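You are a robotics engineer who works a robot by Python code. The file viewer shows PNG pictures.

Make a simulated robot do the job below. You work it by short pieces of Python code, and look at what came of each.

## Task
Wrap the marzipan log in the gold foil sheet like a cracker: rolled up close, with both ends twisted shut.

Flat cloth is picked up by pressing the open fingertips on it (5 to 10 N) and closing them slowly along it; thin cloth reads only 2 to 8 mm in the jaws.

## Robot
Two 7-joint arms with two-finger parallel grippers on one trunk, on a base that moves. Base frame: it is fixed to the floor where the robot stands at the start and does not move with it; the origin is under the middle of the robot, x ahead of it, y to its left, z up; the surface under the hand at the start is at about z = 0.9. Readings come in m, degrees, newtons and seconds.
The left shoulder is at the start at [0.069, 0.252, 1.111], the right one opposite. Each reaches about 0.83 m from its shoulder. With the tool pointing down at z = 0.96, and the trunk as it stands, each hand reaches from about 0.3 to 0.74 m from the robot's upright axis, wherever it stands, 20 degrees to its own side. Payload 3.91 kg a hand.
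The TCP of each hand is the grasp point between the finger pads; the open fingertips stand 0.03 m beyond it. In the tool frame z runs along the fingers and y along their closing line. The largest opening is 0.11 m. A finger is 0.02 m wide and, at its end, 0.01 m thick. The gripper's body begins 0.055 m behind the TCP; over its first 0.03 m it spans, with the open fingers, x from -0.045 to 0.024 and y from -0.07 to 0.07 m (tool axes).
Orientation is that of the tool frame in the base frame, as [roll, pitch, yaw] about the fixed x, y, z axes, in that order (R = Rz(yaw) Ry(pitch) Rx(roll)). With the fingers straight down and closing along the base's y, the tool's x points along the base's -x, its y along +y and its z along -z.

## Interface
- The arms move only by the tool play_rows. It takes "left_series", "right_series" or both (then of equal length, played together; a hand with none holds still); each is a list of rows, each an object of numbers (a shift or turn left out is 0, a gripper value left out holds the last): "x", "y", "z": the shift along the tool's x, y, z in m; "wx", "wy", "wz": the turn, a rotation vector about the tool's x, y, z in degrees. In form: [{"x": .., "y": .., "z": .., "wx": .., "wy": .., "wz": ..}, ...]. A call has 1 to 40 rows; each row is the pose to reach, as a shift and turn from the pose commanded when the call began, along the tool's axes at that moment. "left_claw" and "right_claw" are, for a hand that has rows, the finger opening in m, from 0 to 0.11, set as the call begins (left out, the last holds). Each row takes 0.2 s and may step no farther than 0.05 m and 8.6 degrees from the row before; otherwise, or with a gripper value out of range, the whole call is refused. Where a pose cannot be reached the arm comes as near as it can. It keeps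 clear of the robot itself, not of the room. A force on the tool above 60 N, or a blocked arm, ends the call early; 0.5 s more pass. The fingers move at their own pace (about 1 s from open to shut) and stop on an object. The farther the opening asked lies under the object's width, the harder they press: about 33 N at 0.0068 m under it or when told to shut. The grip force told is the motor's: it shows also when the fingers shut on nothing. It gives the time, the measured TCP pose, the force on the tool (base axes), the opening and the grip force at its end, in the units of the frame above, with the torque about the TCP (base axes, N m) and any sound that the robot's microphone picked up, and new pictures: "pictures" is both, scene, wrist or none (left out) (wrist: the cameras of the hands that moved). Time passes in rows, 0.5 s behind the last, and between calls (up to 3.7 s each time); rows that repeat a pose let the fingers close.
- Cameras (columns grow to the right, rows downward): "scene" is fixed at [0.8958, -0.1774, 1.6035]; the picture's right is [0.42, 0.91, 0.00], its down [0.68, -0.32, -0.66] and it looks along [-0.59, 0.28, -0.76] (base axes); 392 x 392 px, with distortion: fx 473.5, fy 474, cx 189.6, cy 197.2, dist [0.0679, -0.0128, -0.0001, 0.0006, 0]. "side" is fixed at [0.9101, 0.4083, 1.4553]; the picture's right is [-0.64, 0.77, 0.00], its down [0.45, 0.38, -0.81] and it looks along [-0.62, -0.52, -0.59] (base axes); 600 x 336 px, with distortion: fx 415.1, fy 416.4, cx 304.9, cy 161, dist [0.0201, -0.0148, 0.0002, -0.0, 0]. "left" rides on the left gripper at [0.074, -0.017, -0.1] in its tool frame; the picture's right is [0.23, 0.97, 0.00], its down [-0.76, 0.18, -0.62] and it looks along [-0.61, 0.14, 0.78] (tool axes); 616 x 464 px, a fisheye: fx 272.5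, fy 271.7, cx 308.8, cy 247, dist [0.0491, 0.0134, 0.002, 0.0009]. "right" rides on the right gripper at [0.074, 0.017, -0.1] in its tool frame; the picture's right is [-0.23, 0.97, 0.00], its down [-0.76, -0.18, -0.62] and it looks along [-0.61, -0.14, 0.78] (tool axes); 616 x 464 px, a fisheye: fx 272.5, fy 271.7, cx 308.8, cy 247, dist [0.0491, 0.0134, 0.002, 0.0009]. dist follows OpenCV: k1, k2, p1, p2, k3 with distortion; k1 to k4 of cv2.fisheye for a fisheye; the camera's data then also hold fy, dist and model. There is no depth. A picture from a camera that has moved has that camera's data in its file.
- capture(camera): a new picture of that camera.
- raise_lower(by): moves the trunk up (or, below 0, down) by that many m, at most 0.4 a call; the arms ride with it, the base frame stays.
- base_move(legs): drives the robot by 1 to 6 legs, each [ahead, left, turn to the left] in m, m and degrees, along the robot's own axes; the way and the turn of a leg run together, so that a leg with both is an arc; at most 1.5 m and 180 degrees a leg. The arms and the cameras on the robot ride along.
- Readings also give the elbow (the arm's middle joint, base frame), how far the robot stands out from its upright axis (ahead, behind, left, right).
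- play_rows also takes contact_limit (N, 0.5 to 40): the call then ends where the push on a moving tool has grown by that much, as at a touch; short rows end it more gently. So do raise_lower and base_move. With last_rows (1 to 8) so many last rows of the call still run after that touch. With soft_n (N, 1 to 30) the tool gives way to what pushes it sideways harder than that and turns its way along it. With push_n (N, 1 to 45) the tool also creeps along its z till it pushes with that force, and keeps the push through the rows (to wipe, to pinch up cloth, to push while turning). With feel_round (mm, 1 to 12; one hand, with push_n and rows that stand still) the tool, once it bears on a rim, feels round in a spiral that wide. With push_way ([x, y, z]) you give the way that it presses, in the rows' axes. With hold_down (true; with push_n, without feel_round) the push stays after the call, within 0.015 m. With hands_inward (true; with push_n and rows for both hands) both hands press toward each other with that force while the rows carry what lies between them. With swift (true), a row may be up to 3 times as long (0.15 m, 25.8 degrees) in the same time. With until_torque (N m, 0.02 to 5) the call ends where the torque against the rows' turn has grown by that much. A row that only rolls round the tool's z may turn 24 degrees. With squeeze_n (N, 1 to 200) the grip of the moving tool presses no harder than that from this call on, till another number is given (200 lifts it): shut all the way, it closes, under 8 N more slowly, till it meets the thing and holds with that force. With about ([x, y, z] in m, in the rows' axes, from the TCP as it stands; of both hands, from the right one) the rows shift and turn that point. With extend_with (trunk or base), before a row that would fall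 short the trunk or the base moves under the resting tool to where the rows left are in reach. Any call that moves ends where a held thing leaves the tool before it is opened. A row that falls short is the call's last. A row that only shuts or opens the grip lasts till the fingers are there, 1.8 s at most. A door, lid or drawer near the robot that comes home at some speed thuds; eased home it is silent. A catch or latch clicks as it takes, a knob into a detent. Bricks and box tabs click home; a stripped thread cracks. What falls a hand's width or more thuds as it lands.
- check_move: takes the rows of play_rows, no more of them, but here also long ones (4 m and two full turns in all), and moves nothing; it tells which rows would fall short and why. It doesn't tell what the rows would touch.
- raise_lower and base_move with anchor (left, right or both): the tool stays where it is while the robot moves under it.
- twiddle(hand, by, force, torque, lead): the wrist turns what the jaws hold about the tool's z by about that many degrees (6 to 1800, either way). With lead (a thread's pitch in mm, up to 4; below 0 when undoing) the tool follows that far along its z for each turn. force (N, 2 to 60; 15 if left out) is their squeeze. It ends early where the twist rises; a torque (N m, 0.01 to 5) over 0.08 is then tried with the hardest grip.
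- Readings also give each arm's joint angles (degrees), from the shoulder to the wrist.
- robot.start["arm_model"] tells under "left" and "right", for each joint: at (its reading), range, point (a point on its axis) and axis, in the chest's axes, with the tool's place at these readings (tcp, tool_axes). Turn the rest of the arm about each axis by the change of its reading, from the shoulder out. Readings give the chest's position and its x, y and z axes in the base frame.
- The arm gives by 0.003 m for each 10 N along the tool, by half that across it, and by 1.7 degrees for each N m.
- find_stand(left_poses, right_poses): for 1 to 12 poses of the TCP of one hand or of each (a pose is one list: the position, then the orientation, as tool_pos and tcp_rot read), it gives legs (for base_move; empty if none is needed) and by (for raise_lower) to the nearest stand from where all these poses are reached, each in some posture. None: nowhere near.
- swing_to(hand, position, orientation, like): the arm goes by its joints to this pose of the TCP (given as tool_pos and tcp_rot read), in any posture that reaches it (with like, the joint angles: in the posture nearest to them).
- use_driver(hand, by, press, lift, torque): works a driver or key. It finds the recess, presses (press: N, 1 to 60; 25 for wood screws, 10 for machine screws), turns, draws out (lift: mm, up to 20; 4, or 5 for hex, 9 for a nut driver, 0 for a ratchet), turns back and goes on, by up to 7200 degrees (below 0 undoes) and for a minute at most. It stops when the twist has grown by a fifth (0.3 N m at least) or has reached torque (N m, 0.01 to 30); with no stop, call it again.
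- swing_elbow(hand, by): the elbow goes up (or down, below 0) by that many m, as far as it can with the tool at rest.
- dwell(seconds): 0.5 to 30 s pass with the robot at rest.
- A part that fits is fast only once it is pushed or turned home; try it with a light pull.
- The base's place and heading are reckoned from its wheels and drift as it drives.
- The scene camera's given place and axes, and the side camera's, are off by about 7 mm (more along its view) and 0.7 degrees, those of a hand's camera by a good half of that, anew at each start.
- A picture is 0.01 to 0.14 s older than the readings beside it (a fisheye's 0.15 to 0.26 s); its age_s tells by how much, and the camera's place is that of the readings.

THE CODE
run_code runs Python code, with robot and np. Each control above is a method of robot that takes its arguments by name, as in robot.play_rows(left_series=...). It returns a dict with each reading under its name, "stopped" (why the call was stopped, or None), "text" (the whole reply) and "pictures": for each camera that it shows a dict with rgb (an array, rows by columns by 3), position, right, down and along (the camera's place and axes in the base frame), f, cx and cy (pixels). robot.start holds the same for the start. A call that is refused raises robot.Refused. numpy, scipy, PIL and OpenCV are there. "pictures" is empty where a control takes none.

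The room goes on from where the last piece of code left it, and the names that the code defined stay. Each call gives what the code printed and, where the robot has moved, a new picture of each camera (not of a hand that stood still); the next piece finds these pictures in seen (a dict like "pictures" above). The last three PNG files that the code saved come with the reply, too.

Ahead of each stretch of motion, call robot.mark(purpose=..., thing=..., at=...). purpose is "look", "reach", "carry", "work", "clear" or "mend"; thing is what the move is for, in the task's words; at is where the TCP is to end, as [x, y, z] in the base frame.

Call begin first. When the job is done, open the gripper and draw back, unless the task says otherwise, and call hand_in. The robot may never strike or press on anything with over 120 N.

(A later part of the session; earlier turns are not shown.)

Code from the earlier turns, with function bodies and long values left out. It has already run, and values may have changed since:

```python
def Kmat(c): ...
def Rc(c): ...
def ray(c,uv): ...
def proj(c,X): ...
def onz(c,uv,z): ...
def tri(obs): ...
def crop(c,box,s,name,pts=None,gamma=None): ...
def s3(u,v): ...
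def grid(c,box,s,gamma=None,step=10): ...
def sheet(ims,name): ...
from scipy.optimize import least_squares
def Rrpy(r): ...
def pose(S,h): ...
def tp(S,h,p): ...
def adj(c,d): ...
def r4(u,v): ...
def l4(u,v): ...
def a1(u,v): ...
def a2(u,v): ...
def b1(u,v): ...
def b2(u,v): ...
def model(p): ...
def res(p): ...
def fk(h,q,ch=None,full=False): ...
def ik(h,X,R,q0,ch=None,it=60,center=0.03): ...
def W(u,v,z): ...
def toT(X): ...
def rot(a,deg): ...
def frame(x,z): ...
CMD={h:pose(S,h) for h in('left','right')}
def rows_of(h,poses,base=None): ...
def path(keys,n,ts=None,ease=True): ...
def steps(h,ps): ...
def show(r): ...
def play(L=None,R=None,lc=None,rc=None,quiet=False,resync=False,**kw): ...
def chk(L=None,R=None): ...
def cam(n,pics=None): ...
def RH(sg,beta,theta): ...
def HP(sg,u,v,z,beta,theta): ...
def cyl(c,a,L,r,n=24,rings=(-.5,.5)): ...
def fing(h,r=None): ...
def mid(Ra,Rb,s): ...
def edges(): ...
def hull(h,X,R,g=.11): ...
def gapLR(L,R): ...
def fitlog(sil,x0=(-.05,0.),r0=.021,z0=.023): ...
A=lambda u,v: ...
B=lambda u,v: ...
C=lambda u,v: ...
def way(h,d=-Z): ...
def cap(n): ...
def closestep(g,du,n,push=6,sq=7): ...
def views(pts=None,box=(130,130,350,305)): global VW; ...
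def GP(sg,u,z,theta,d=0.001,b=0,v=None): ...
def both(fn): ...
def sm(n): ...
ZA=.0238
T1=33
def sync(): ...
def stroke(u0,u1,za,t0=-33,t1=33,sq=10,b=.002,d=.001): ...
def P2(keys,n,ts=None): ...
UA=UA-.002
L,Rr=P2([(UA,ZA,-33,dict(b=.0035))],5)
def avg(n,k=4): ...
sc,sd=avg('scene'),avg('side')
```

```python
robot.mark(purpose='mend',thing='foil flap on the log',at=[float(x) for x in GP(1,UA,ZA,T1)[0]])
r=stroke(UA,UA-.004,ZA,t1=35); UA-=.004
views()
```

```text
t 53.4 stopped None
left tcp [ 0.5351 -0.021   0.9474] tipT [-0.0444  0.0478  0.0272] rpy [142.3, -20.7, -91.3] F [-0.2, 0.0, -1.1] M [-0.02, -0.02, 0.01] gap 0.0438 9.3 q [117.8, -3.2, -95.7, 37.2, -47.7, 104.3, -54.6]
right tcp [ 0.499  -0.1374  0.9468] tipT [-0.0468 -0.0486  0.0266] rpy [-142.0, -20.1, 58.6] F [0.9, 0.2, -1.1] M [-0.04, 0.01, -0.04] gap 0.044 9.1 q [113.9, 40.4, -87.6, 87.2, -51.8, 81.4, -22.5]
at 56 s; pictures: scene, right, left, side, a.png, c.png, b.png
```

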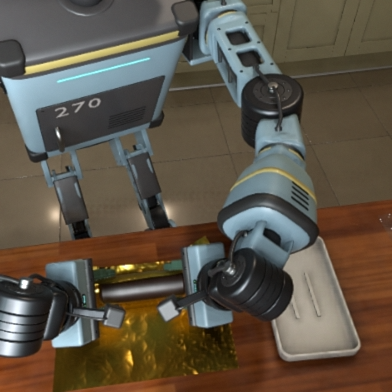

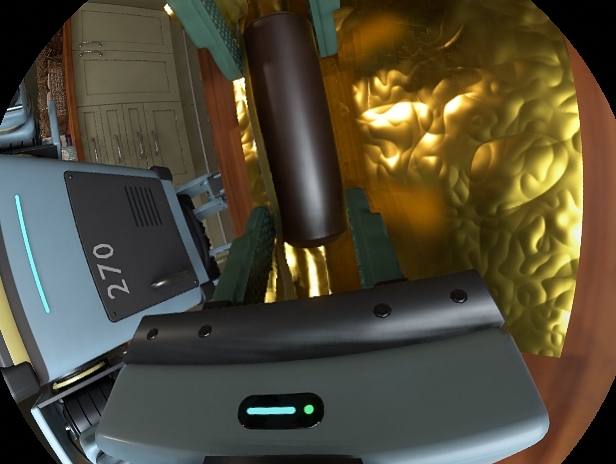

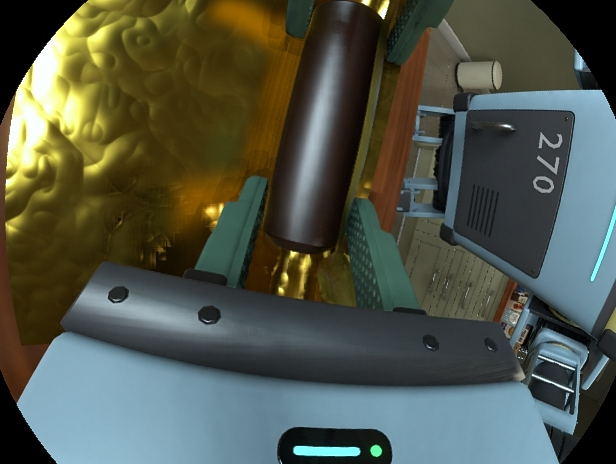

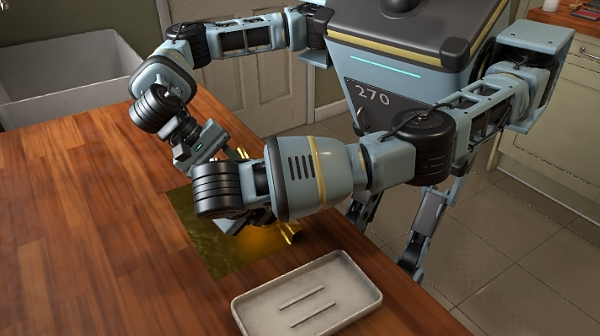

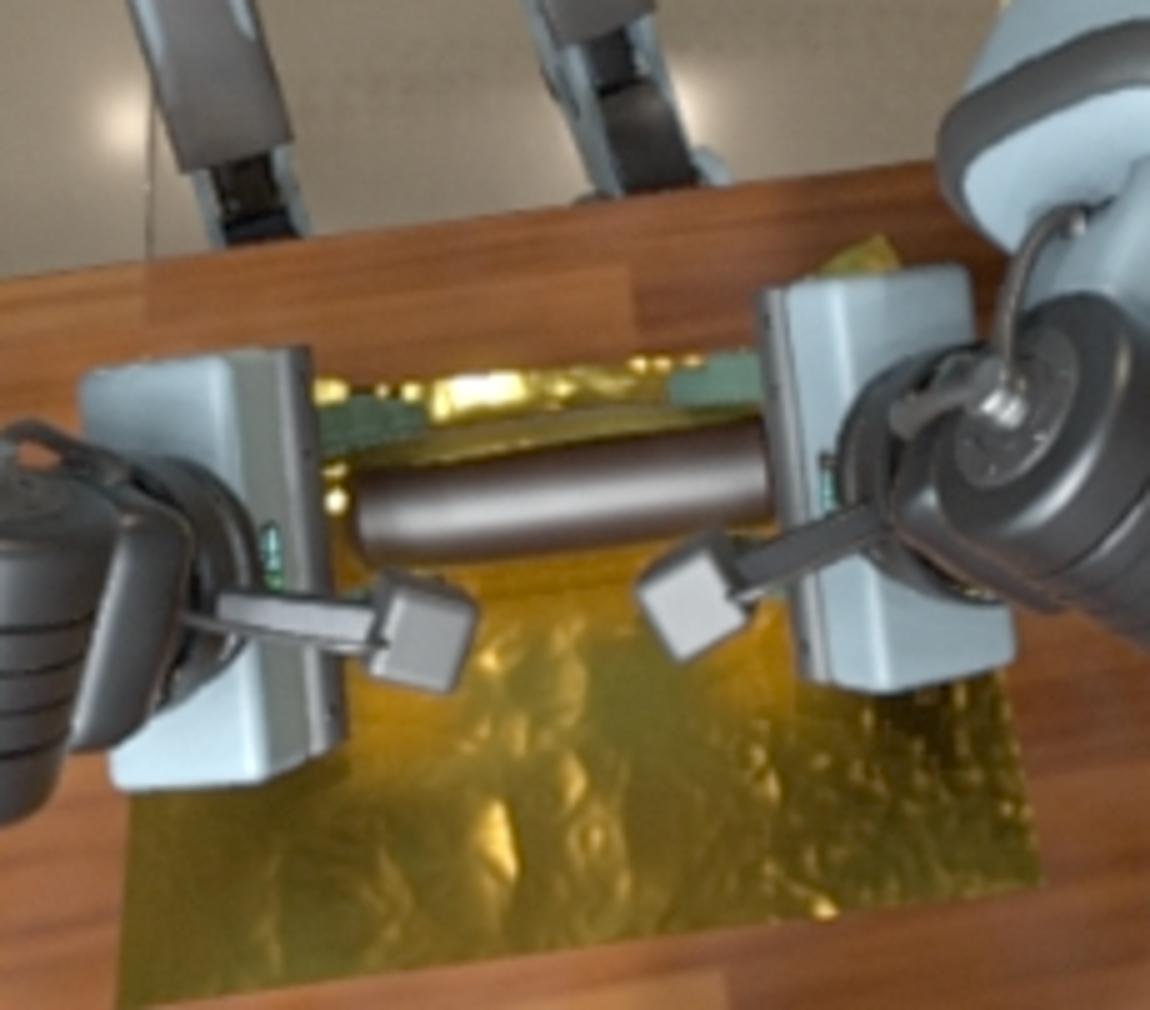

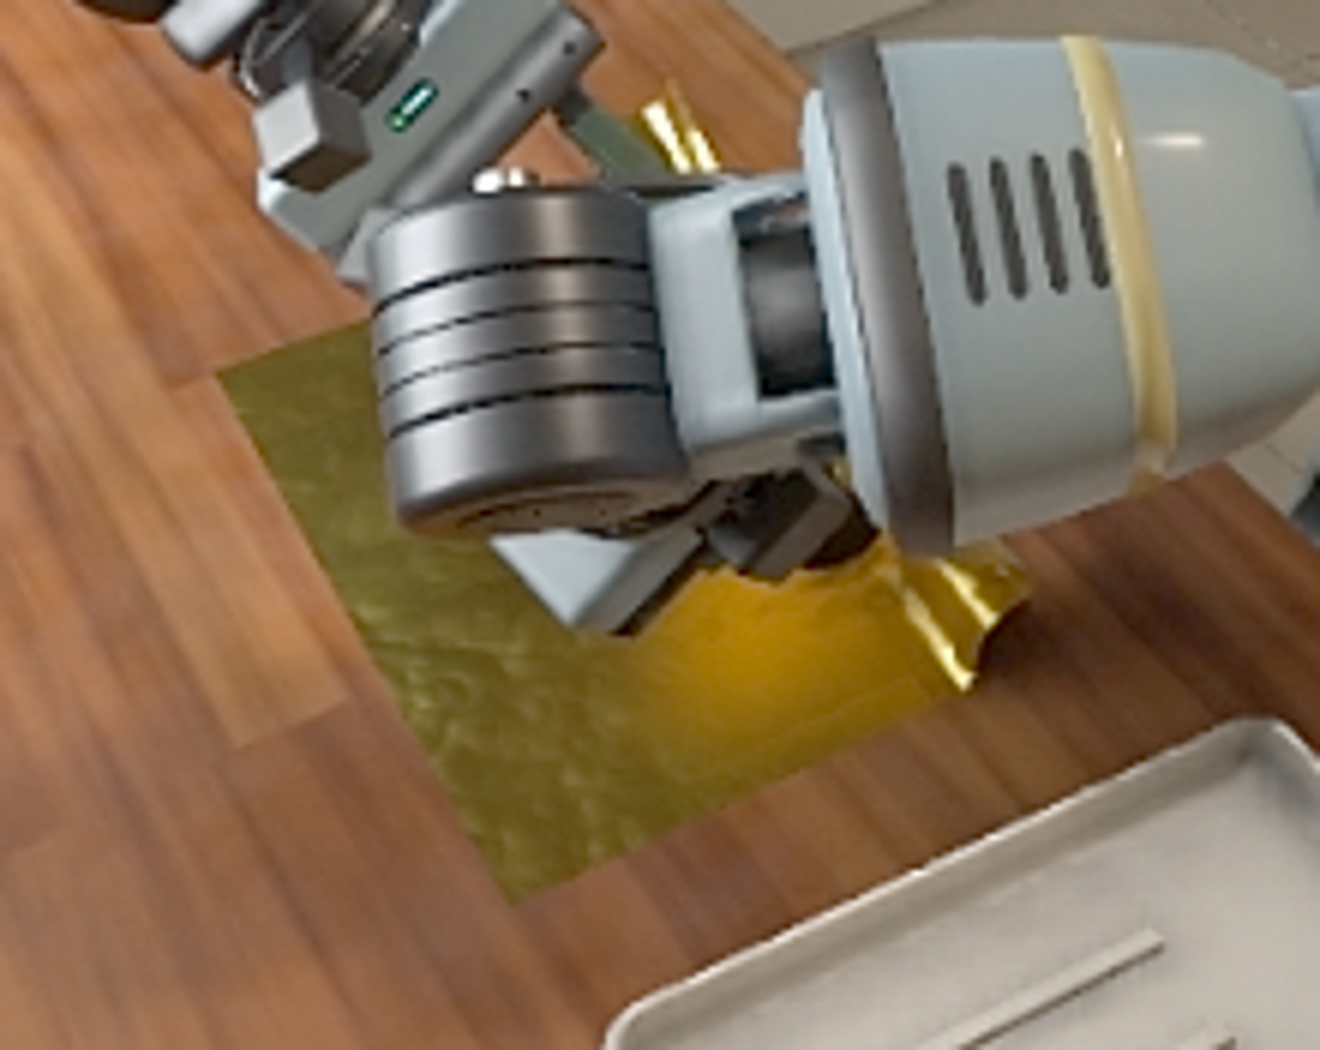

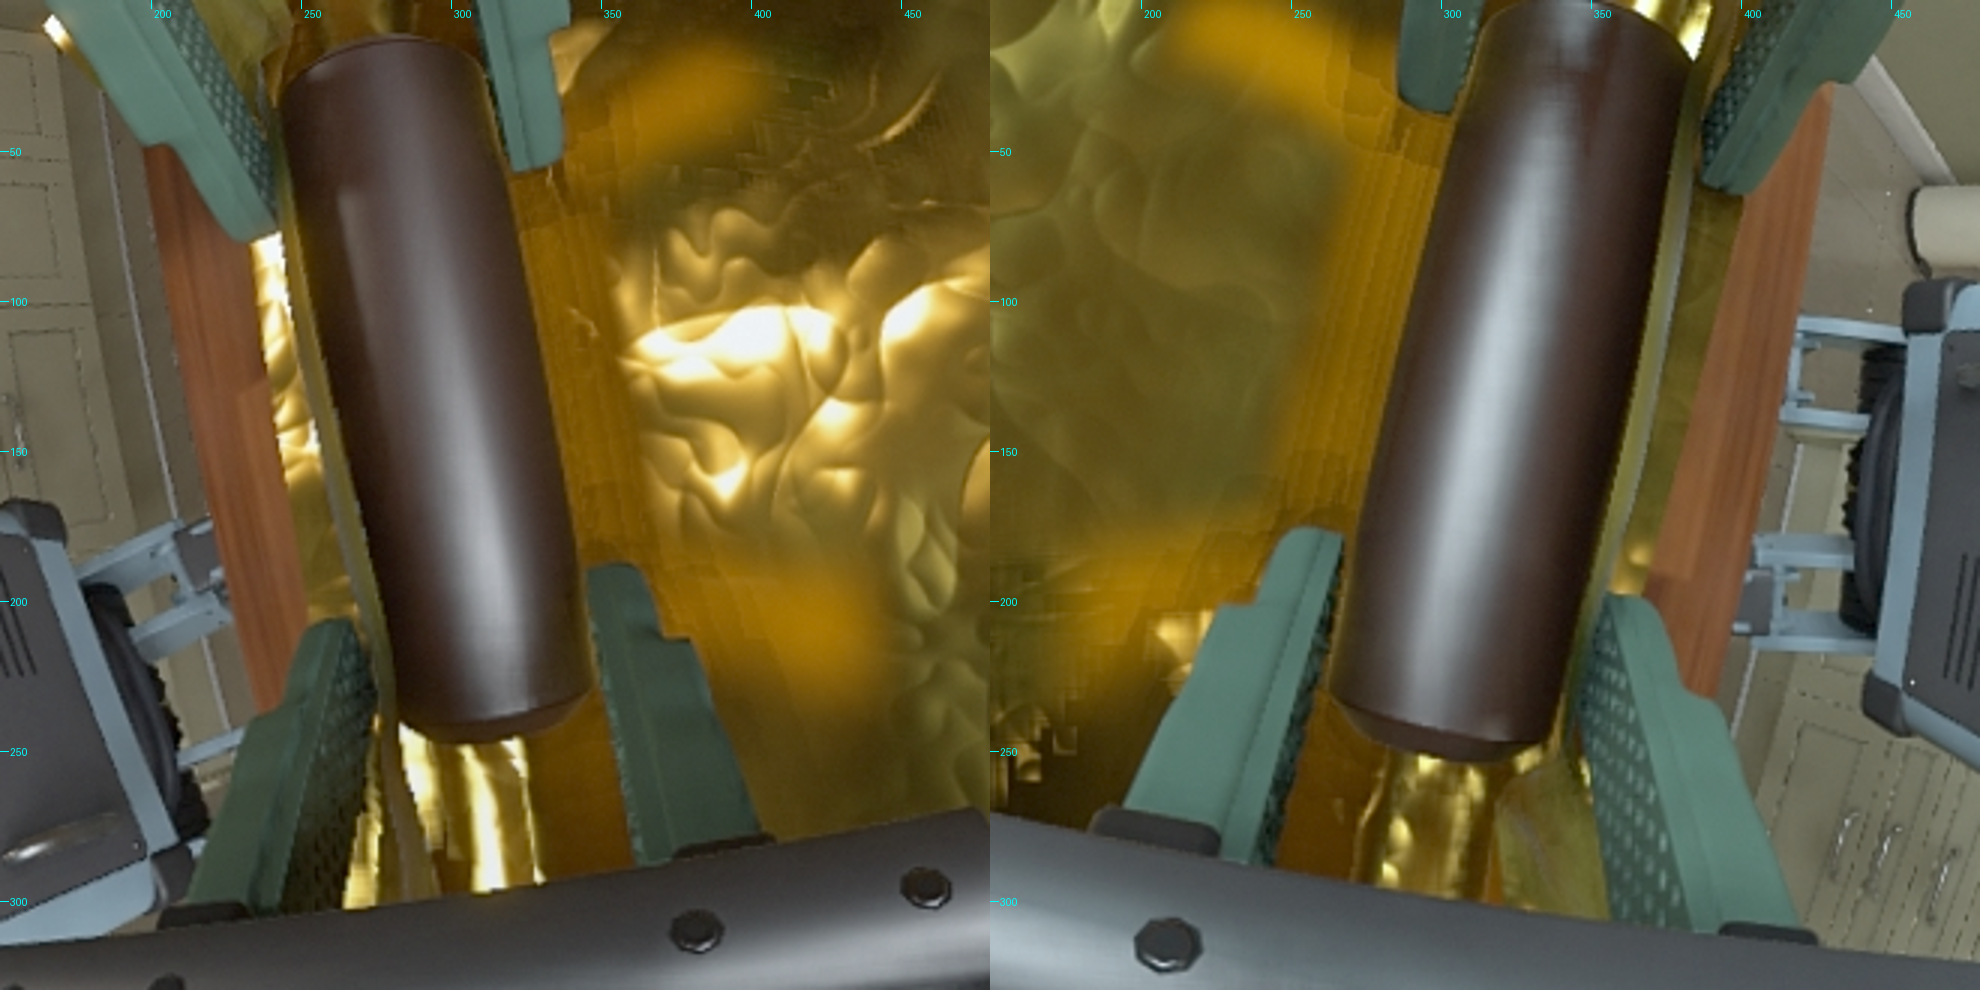

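```python
L=path([CMD['left'],GP(1,UA,ZA,33,d=-.022,b=-.001),GP(1,UA,ZA,5,d=-.04,b=-.005),GP(1,UA,ZA,-33,d=-.045,b=-.015)],14,[0,.22,.58,1]); print(steps('left',L),gapLR(L,[CMD['right']]*14))
r=play(L,lc=.056)
views()
```

```text
(np.float64(0.011488932096295318), np.float64(8.26287657920311)) [0.0146 0.0172 0.021  0.0236 0.0263 0.0382 0.0605 0.0688 0.0761 0.0789 0.0821 0.0861 0.0901 0.0925]
t 61.2 stopped None
left tcp [ 0.4654 -0.0029  0.9763] tipT [-0.0858  0.0458  0.0556] rpy [-144.0, -20.9, -120.5] F [-0.7, -0.7, 0.0] M [-0.02, 0.03, 0.0] gap 0.056 0.0 q [132.5, 31.7, -104.2, 122.3, -112.1, 45.6, -11.0]
right tcp [ 0.4992 -0.136   0.9493] tipT [-0.0471 -0.0471  0.0292] rpy [-141.8, -20.3, 58.7] F [-1.5, 0.4, 3.8] M [0.09, 0.16, 0.0] gap 0.0435 8.9 q [113.9, 40.4, -87.5, 87.1, -51.6, 81.6, -22.6]
at 63 s; pictures: scene, left, side, a.png, c.png, b.png
```

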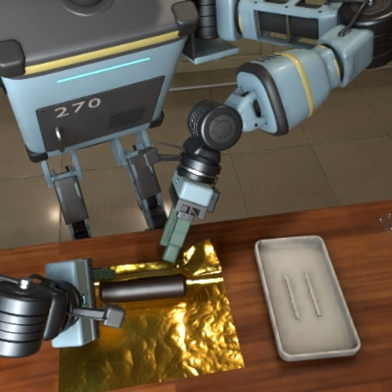

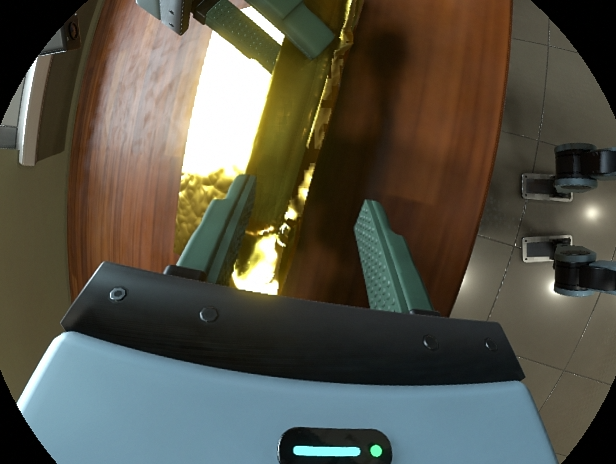

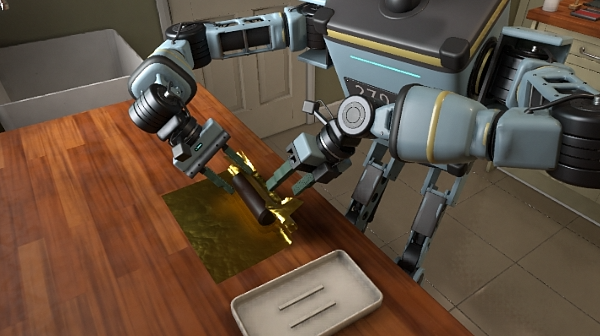

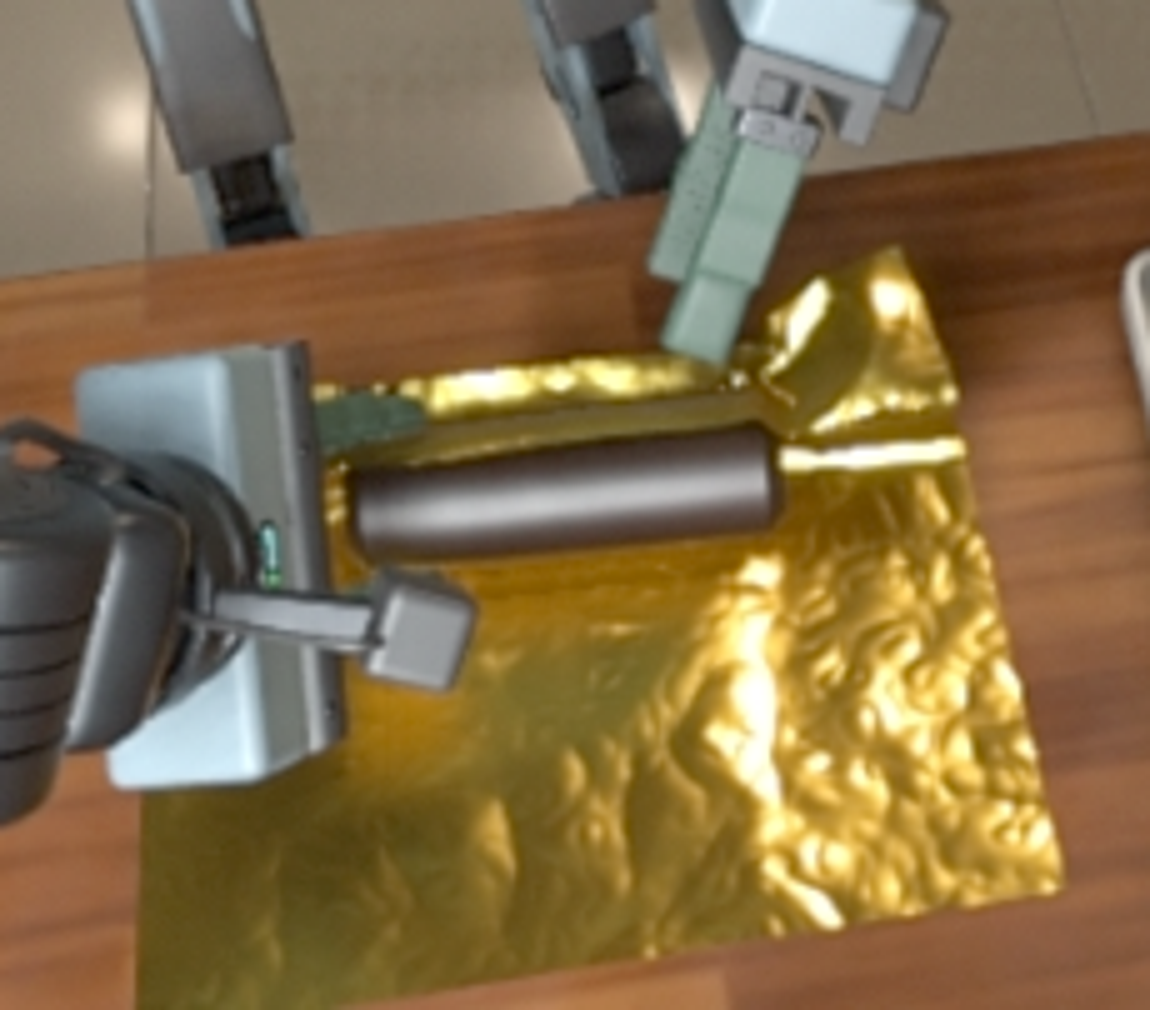

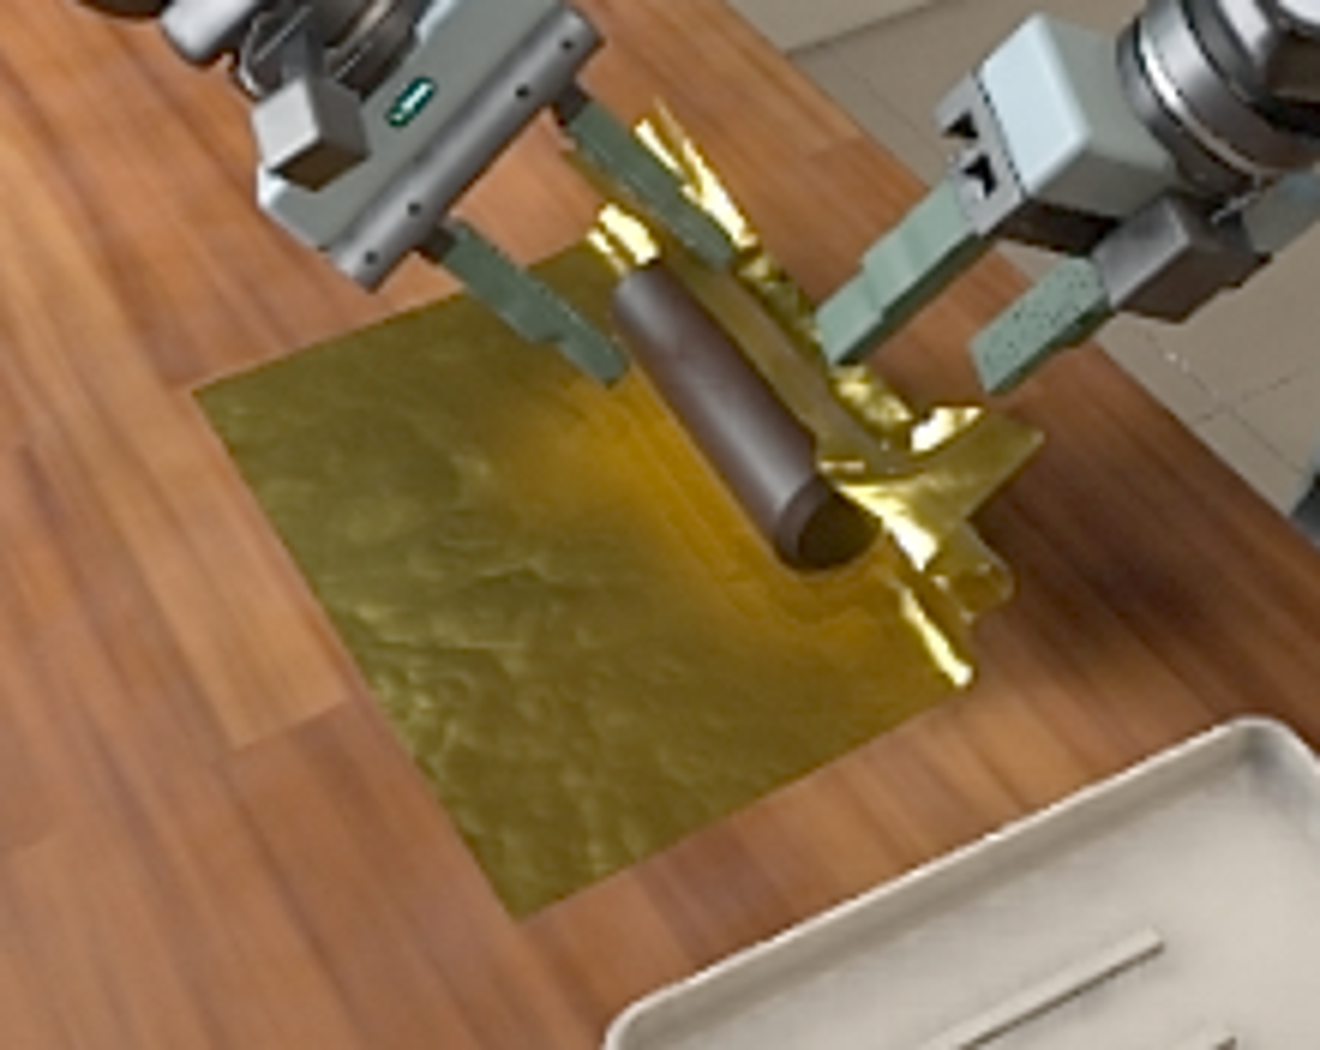

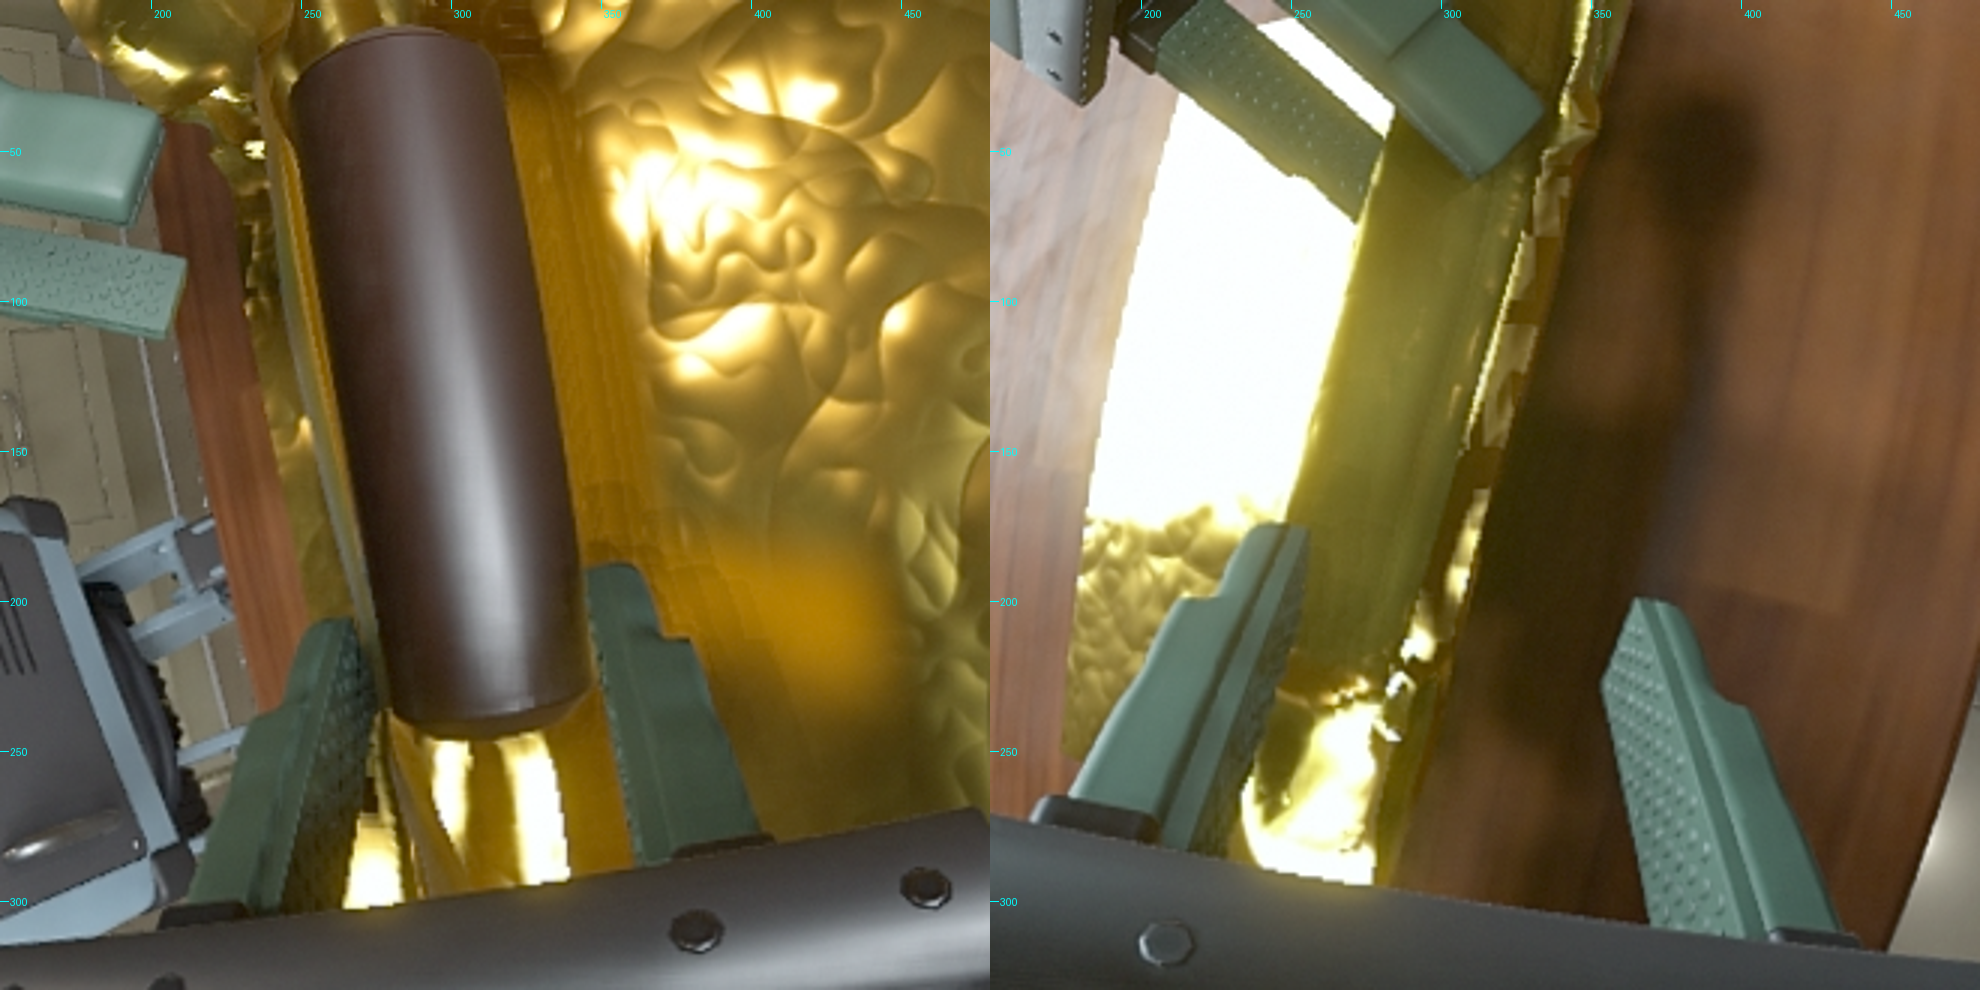

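```python
robot.mark(purpose='reach',thing='near edge of the foil sheet',at=[float(x) for x in GP(-1,UA,ZA,-33,d=-.045,b=-.015,v=.05)[0]])
Rr=path([CMD['right'],GP(-1,UA,ZA,33,d=-.022,b=-.001),GP(-1,UA,ZA,5,d=-.04,b=-.005,v=.05),GP(-1,UA,ZA,-33,d=-.045,b=-.015,v=.052)],14,[0,.22,.58,1]); print(steps('right',Rr))
r=play(R=Rr,rc=.056)
views()
```

```text
(np.float64(0.011535392653935071), np.float64(8.26287657920312))
t 67.6 stopped None
left tcp [ 0.466  -0.0032  0.978 ] tipT [-0.0852  0.0457  0.0573] rpy [-144.0, -20.9, -120.5] F [0.3, -0.3, 0.1] M [0.03, 0.02, -0.04] gap 0.056 0.1 q [131.9, 31.6, -104.5, 122.1, -112.7, 45.3, -10.9]
right tcp [ 0.4292 -0.1215  0.9775] tipT [-0.0878 -0.0527  0.0567] rpy [144.4, -20.8, 88.1] F [-0.6, 0.7, -0.3] M [-0.02, 0.03, 0.01] gap 0.0556 0.1 q [126.6, 48.2, -98.5, 142.8, -128.0, 72.4, 21.1]
at 68 s; pictures: scene, right, side, a.png, c.png, b.png
```

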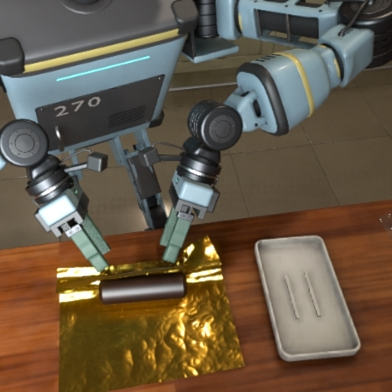

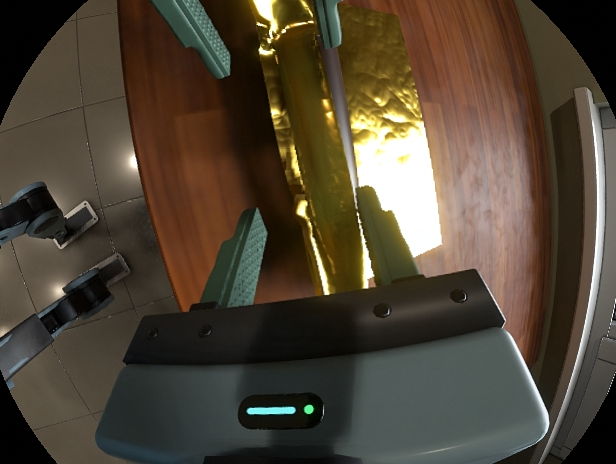

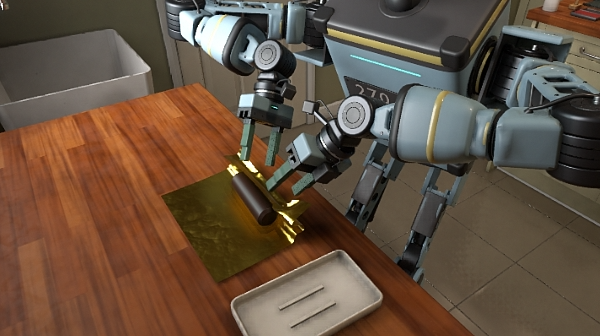

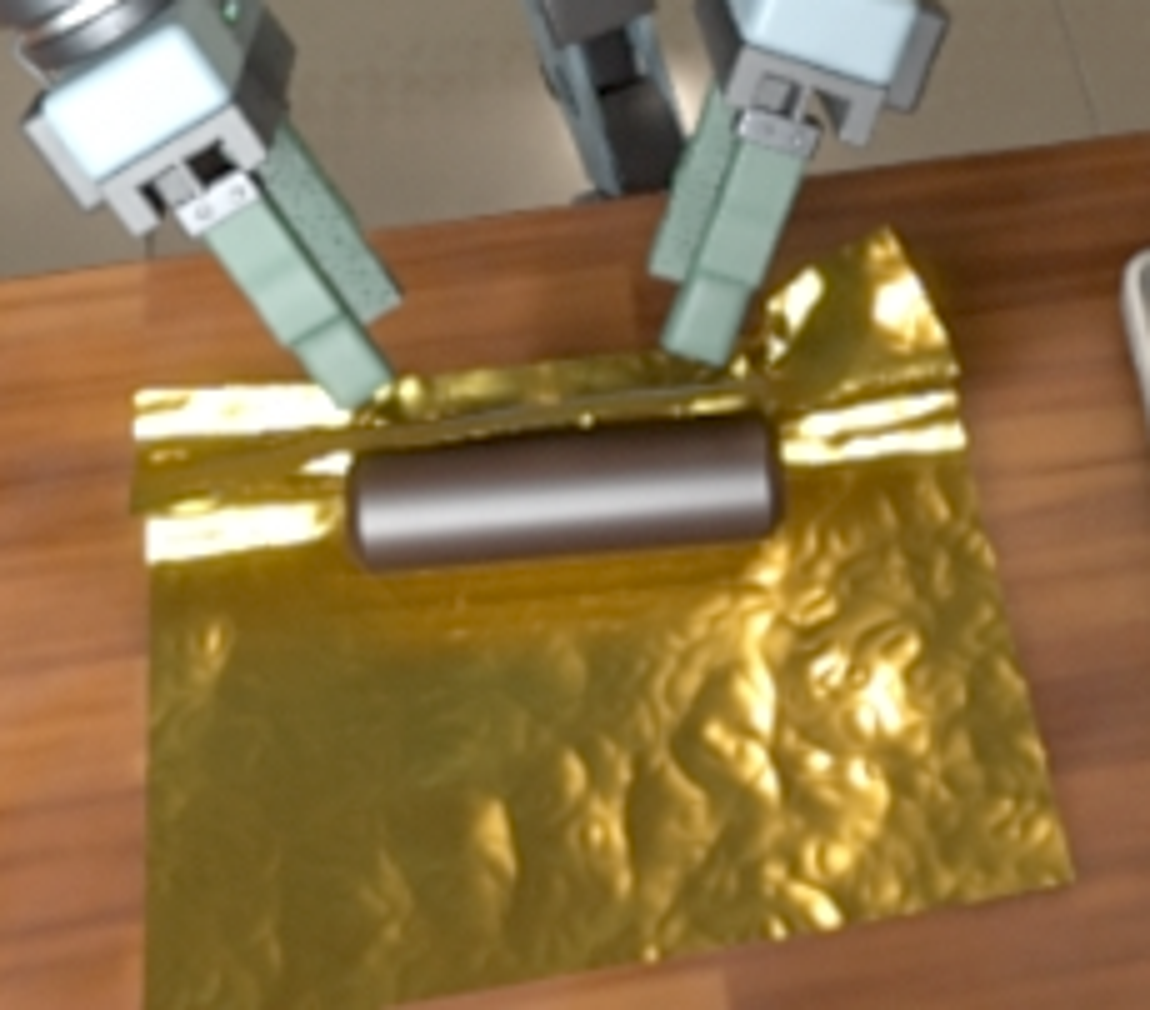

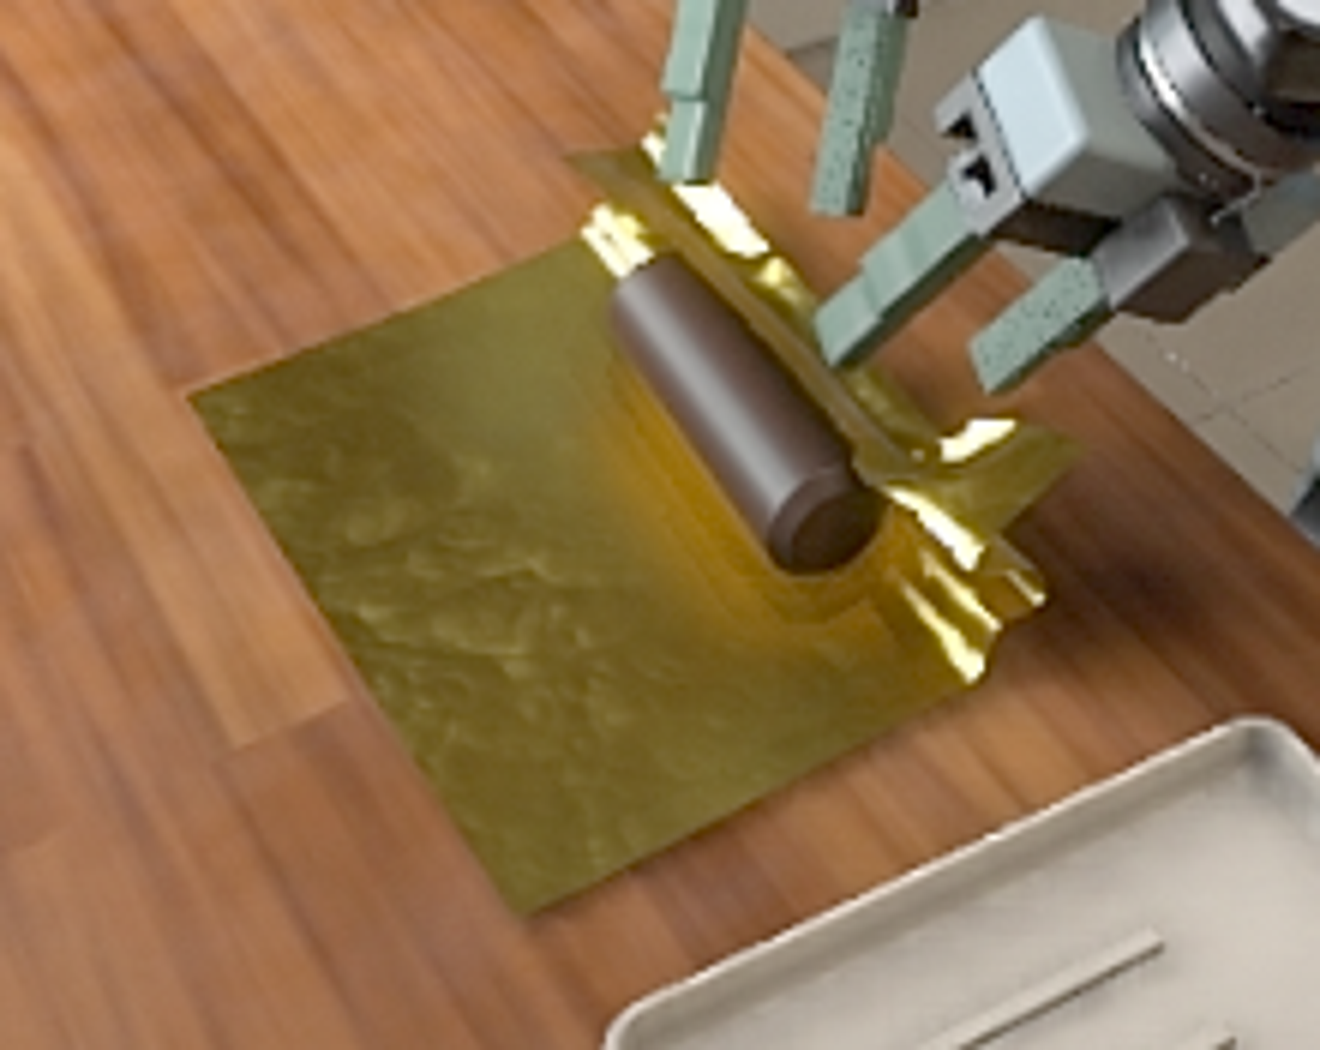

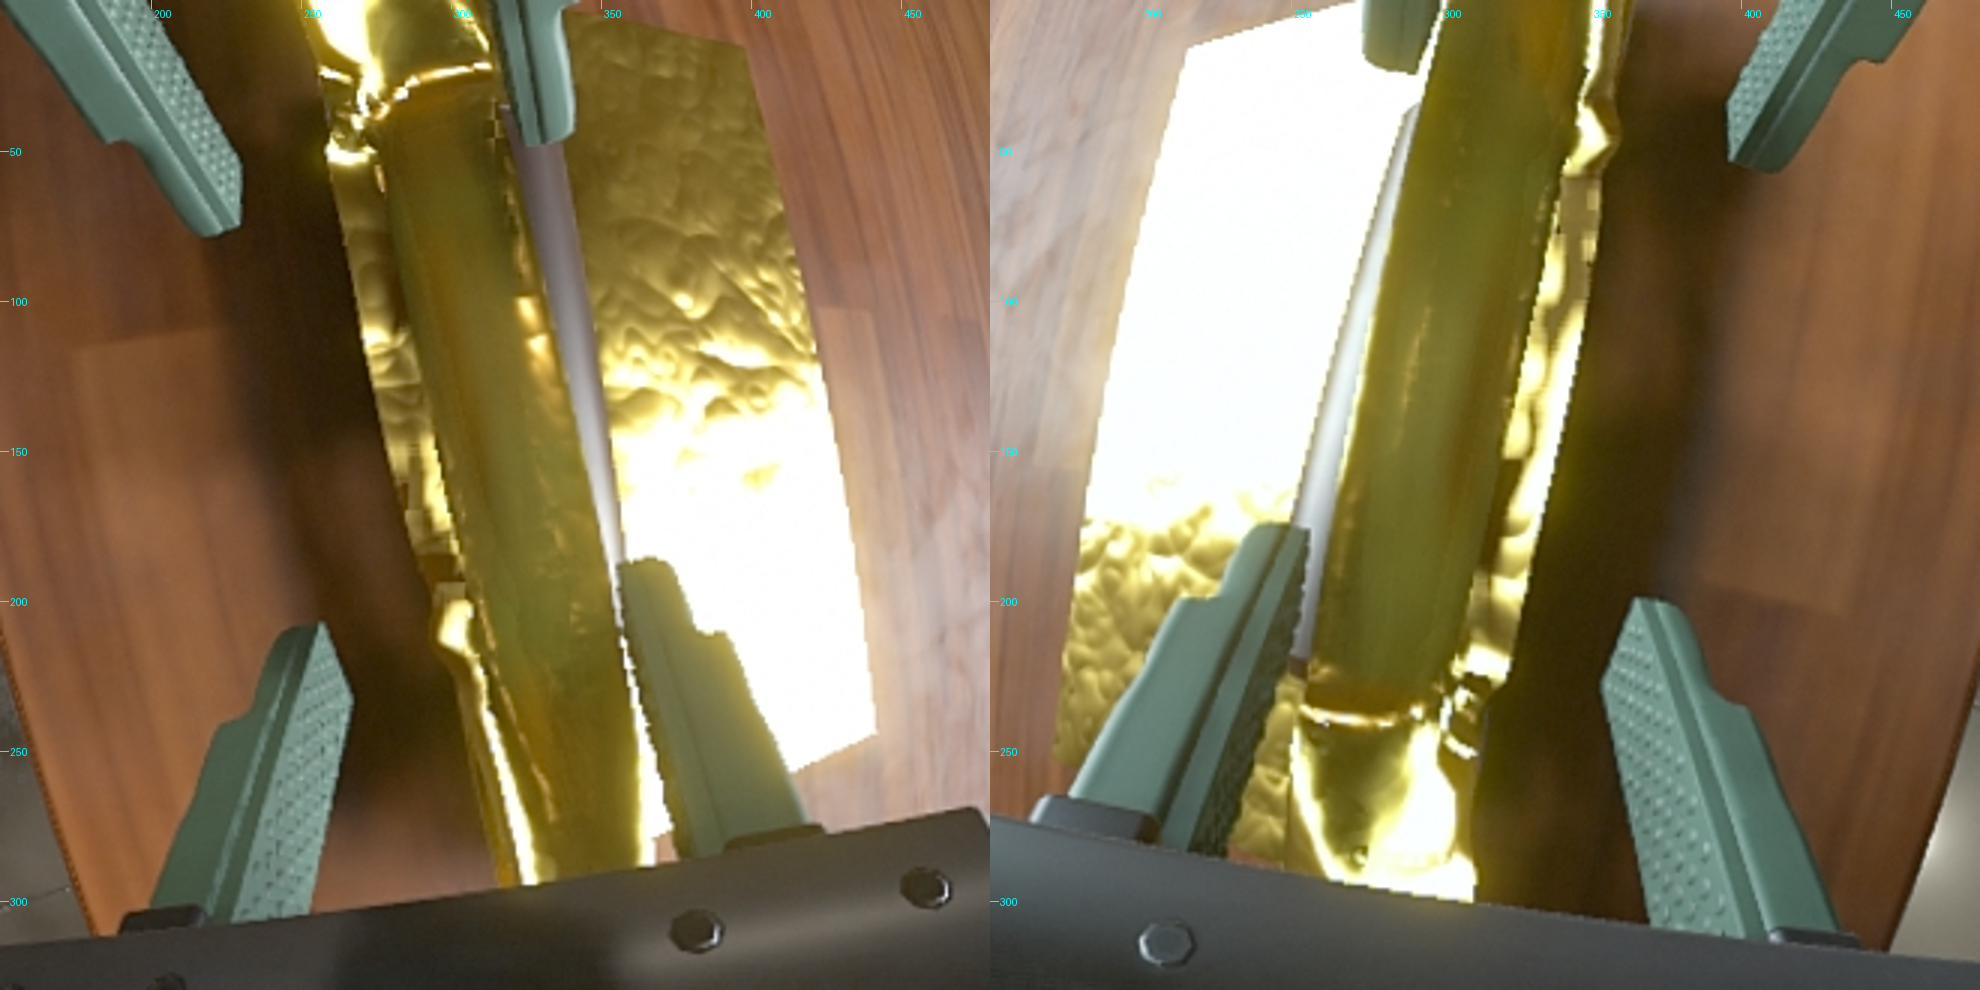

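```python
A=lambda u,v:(30+u/5-.5,190+v/5-.5); Cc=lambda u,v:(130+u/6-.5,130+v/6-.5)
BR=lambda u,v:(150+u/3-.5,v/3-.5); BL=lambda u,v:(150+(u-990)/3-.5,v/3-.5)
def pdist(q,pl):
    pl=np.array(pl,float); best=None
    for i,(a,b) in enumerate(zip(pl,pl[1:])):
        t=np.dot(q-a,b-a)/np.dot(b-a,b-a); lo=-1 if i==0 else 0; hi=2 if i==len(pl)-2 else 1
        t=np.clip(t,lo,hi); e=q-(a+t*(b-a)); n=np.array([-(b-a)[1],(b-a)[0]]); s=np.linalg.norm(e)*np.sign(e@n)
        if best is None or abs(s)<abs(best): best=s
    return best
def curve(obs,vs,x0=(-.07,.03)):
    for v in vs:
        f=least_squares(lambda x:[pdist(proj(VW[n],W(x[0],v,x[1]))[0],pl) for n,pl in obs.items()],x0,diff_step=1e-3)
        print(v,f.x,np.round(f.fun,1))
print('edge'); curve({'scene':[A(140,390),A(300,382),A(430,372),A(600,355),A(740,342)],'side':[Cc(720,183),Cc(790,265),Cc(865,355),Cc(935,435)],
 'right':[BR(326,150),BR(362,345),BR(405,510),BR(432,600),BR(462,730),BR(505,880)],'left':[BL(1635,5),BL(1617,130),BL(1598,260),BL(1558,480),BL(1512,665)]},[-.08,-.05,-.02,0,.03,.05])
print('root'); curve({'scene':[A(400,415),A(600,390),A(740,378)],'side':[Cc(680,200),Cc(760,295),Cc(850,395),Cc(915,460)],
 'right':[BR(383,180),BR(425,400),BR(465,580),BR(520,780)],'left':[BL(1588,40),BL(1550,200),BL(1505,430),BL(1460,660)]},[-.05,0,.05])
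print('crease'); curve({'scene':[A(350,450),A(590,422),A(750,400)],'side':[Cc(660,235),Cc(760,340),Cc(855,462)],
 'right':[BR(505,150),BR(560,370),BR(612,590)],'left':[BL(1425,90),BL(1365,360),BL(1308,660)]},[-.05,0,.05])
print(fitlog([(VW['scene'],A(400,450)),(VW['scene'],A(750,417)),(VW['scene'],A(400,573)),(VW['scene'],A(750,540))]))
print([toT(onz(VW['side'],Cc(*q),.9)) for q in((186,398),(527,916),(975,682),(582,235))])
print('corners',toT(tri([(VW['scene'],A(890,227)),(VW['side'],Cc(1088,437))])[0]),toT(tri([(VW['scene'],A(135,390)),(VW['side'],Cc(668,108))])[0]),toT(tri([(VW['scene'],A(131,512)),(VW['side'],Cc(563,157))])[0]))
```

```text
edge
-0.08 [-0.0877  0.0425] [ 0.2 -0.2 -0.4 -0.4]
-0.05 [-0.0877  0.0396] [ 0.1 -0.1  0.3  0.3]
-0.02 [-0.088   0.0364] [ 0.2 -0.2  0.   0. ]
0 [-0.0881  0.0348] [ 0.3 -0.3 -0.3 -0.2]
0.03 [-0.0876  0.0333] [ 0.3 -0.4 -0.1 -0.1]
0.05 [-0.0869  0.0331] [ 0.3 -0.4 -0.2 -0.2]
root
-0.05 [-0.0749  0.0344] [ 0.3 -0.5 -1.5 -1.4]
0 [-0.0748  0.0329] [ 0.5 -0.6 -1.7 -1.5]
0.05 [-0.0742  0.0321] [-0.   0.  -0.2 -0.1]
crease
-0.05 [-0.0514  0.0539] [ 0.5 -0.6 -1.1 -1. ]
0 [-0.0517  0.0527] [ 0.  -0.1 -2.  -1.8]
0.05 [-0.0514  0.0515] [ 0.4 -0.6 -2.3 -2.1]
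(np.float64(-0.04411991600327417), np.float64(3.0899756462835266), array([-1.8, -1.5, -1.7, -1.6]))
[array([ 0.0994, -0.1281,  0.002 ]), array([0.0923, 0.1366, 0.002 ]), array([-0.055 ,  0.1329,  0.002 ]), array([-0.0531, -0.1375,  0.002 ])]
corners [-0.1048  0.1185  0.0635] [-0.0892 -0.1297  0.0494] [-0.0476 -0.1308  0.0437]
at 68 s; pictures: none, as the robot has not moved
```

```python
TH=-38
gl=GP(1,-.0742,.0321,TH,d=-.0002,b=-.002,v=.047); gr=GP(-1,-.0749,.0344,TH,d=-.0002,b=-.002,v=.05)
L=path([CMD['left'],GP(1,-.0742,.0321,TH,d=-.013,b=-.003,v=.047),gl],7,[0,.5,1]); Rr=path([CMD['right'],GP(-1,-.0749,.0344,TH,d=-.013,b=-.003,v=.05),gr],7,[0,.5,1])
c=chk(L,Rr); print(gapLR(L,Rr))
if 'every row' in c['text']:
    r=play(L,Rr,lc=.032,rc=.032)
    views()
```

```text
right hand would fall short: row 3, 4 (row 3: joint 4 at its end (1 is at the shoulder); short by 0.003 m and 1.0 degrees; another posture of the arm reaches the last pose; with extend_with the robot looks for a place from which the rows are in reach)
[0.0184 0.0177 0.0172 0.0171 0.017  0.017  0.0171]
at 68 s; pictures: scene, side
```

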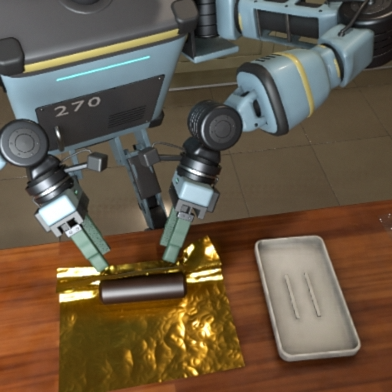

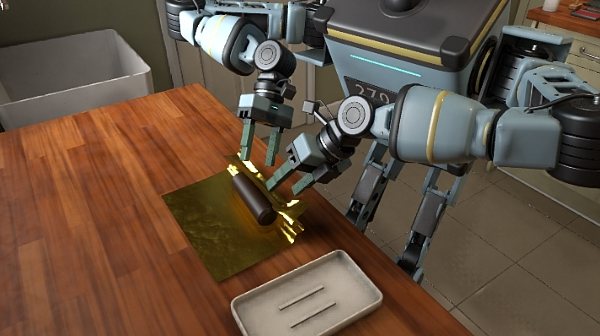

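```python
TH=-35
gl=GP(1,-.0742,.0321,TH,d=-.0005,b=-.003,v=.047); gr=GP(-1,-.0749,.0344,TH,d=-.0005,b=-.003,v=.05)
L=path([CMD['left'],GP(1,-.0742,.0321,TH,d=-.012,b=-.0035,v=.047),gl],7,[0,.5,1]); Rr=path([CMD['right'],GP(-1,-.0749,.0344,TH+1,d=-.012,b=-.003,v=.05),gr],7,[0,.5,1])
c=chk(L,Rr)
if 'every row' in c['text']:
    r=play(L,Rr,lc=.032,rc=.032)
    views()
```

```text
every row is in reach
t 69.3 stopped None
left tcp [ 0.4717 -0.0032  0.9526] tipT [-0.079   0.0473  0.0324] rpy [-142.2, -20.2, -121.3] F [0.0, -0.3, 0.9] M [-0.01, -0.01, 0.01] gap 0.0321 0.1 q [127.9, 31.3, -105.4, 121.6, -120.4, 44.6, -8.6]
right tcp [ 0.4361 -0.1211  0.9566] tipT [-0.0805 -0.0505  0.0363] rpy [142.4, -20.1, 88.9] F [0.5, 0.1, -0.3] M [0.0, 0.01, 0.02] gap 0.0319 0.0 q [123.3, 47.2, -100.5, 142.1, -134.9, 72.9, 22.0]
at 69 s; pictures: scene, right, left, side, a.png, c.png, b.png
```

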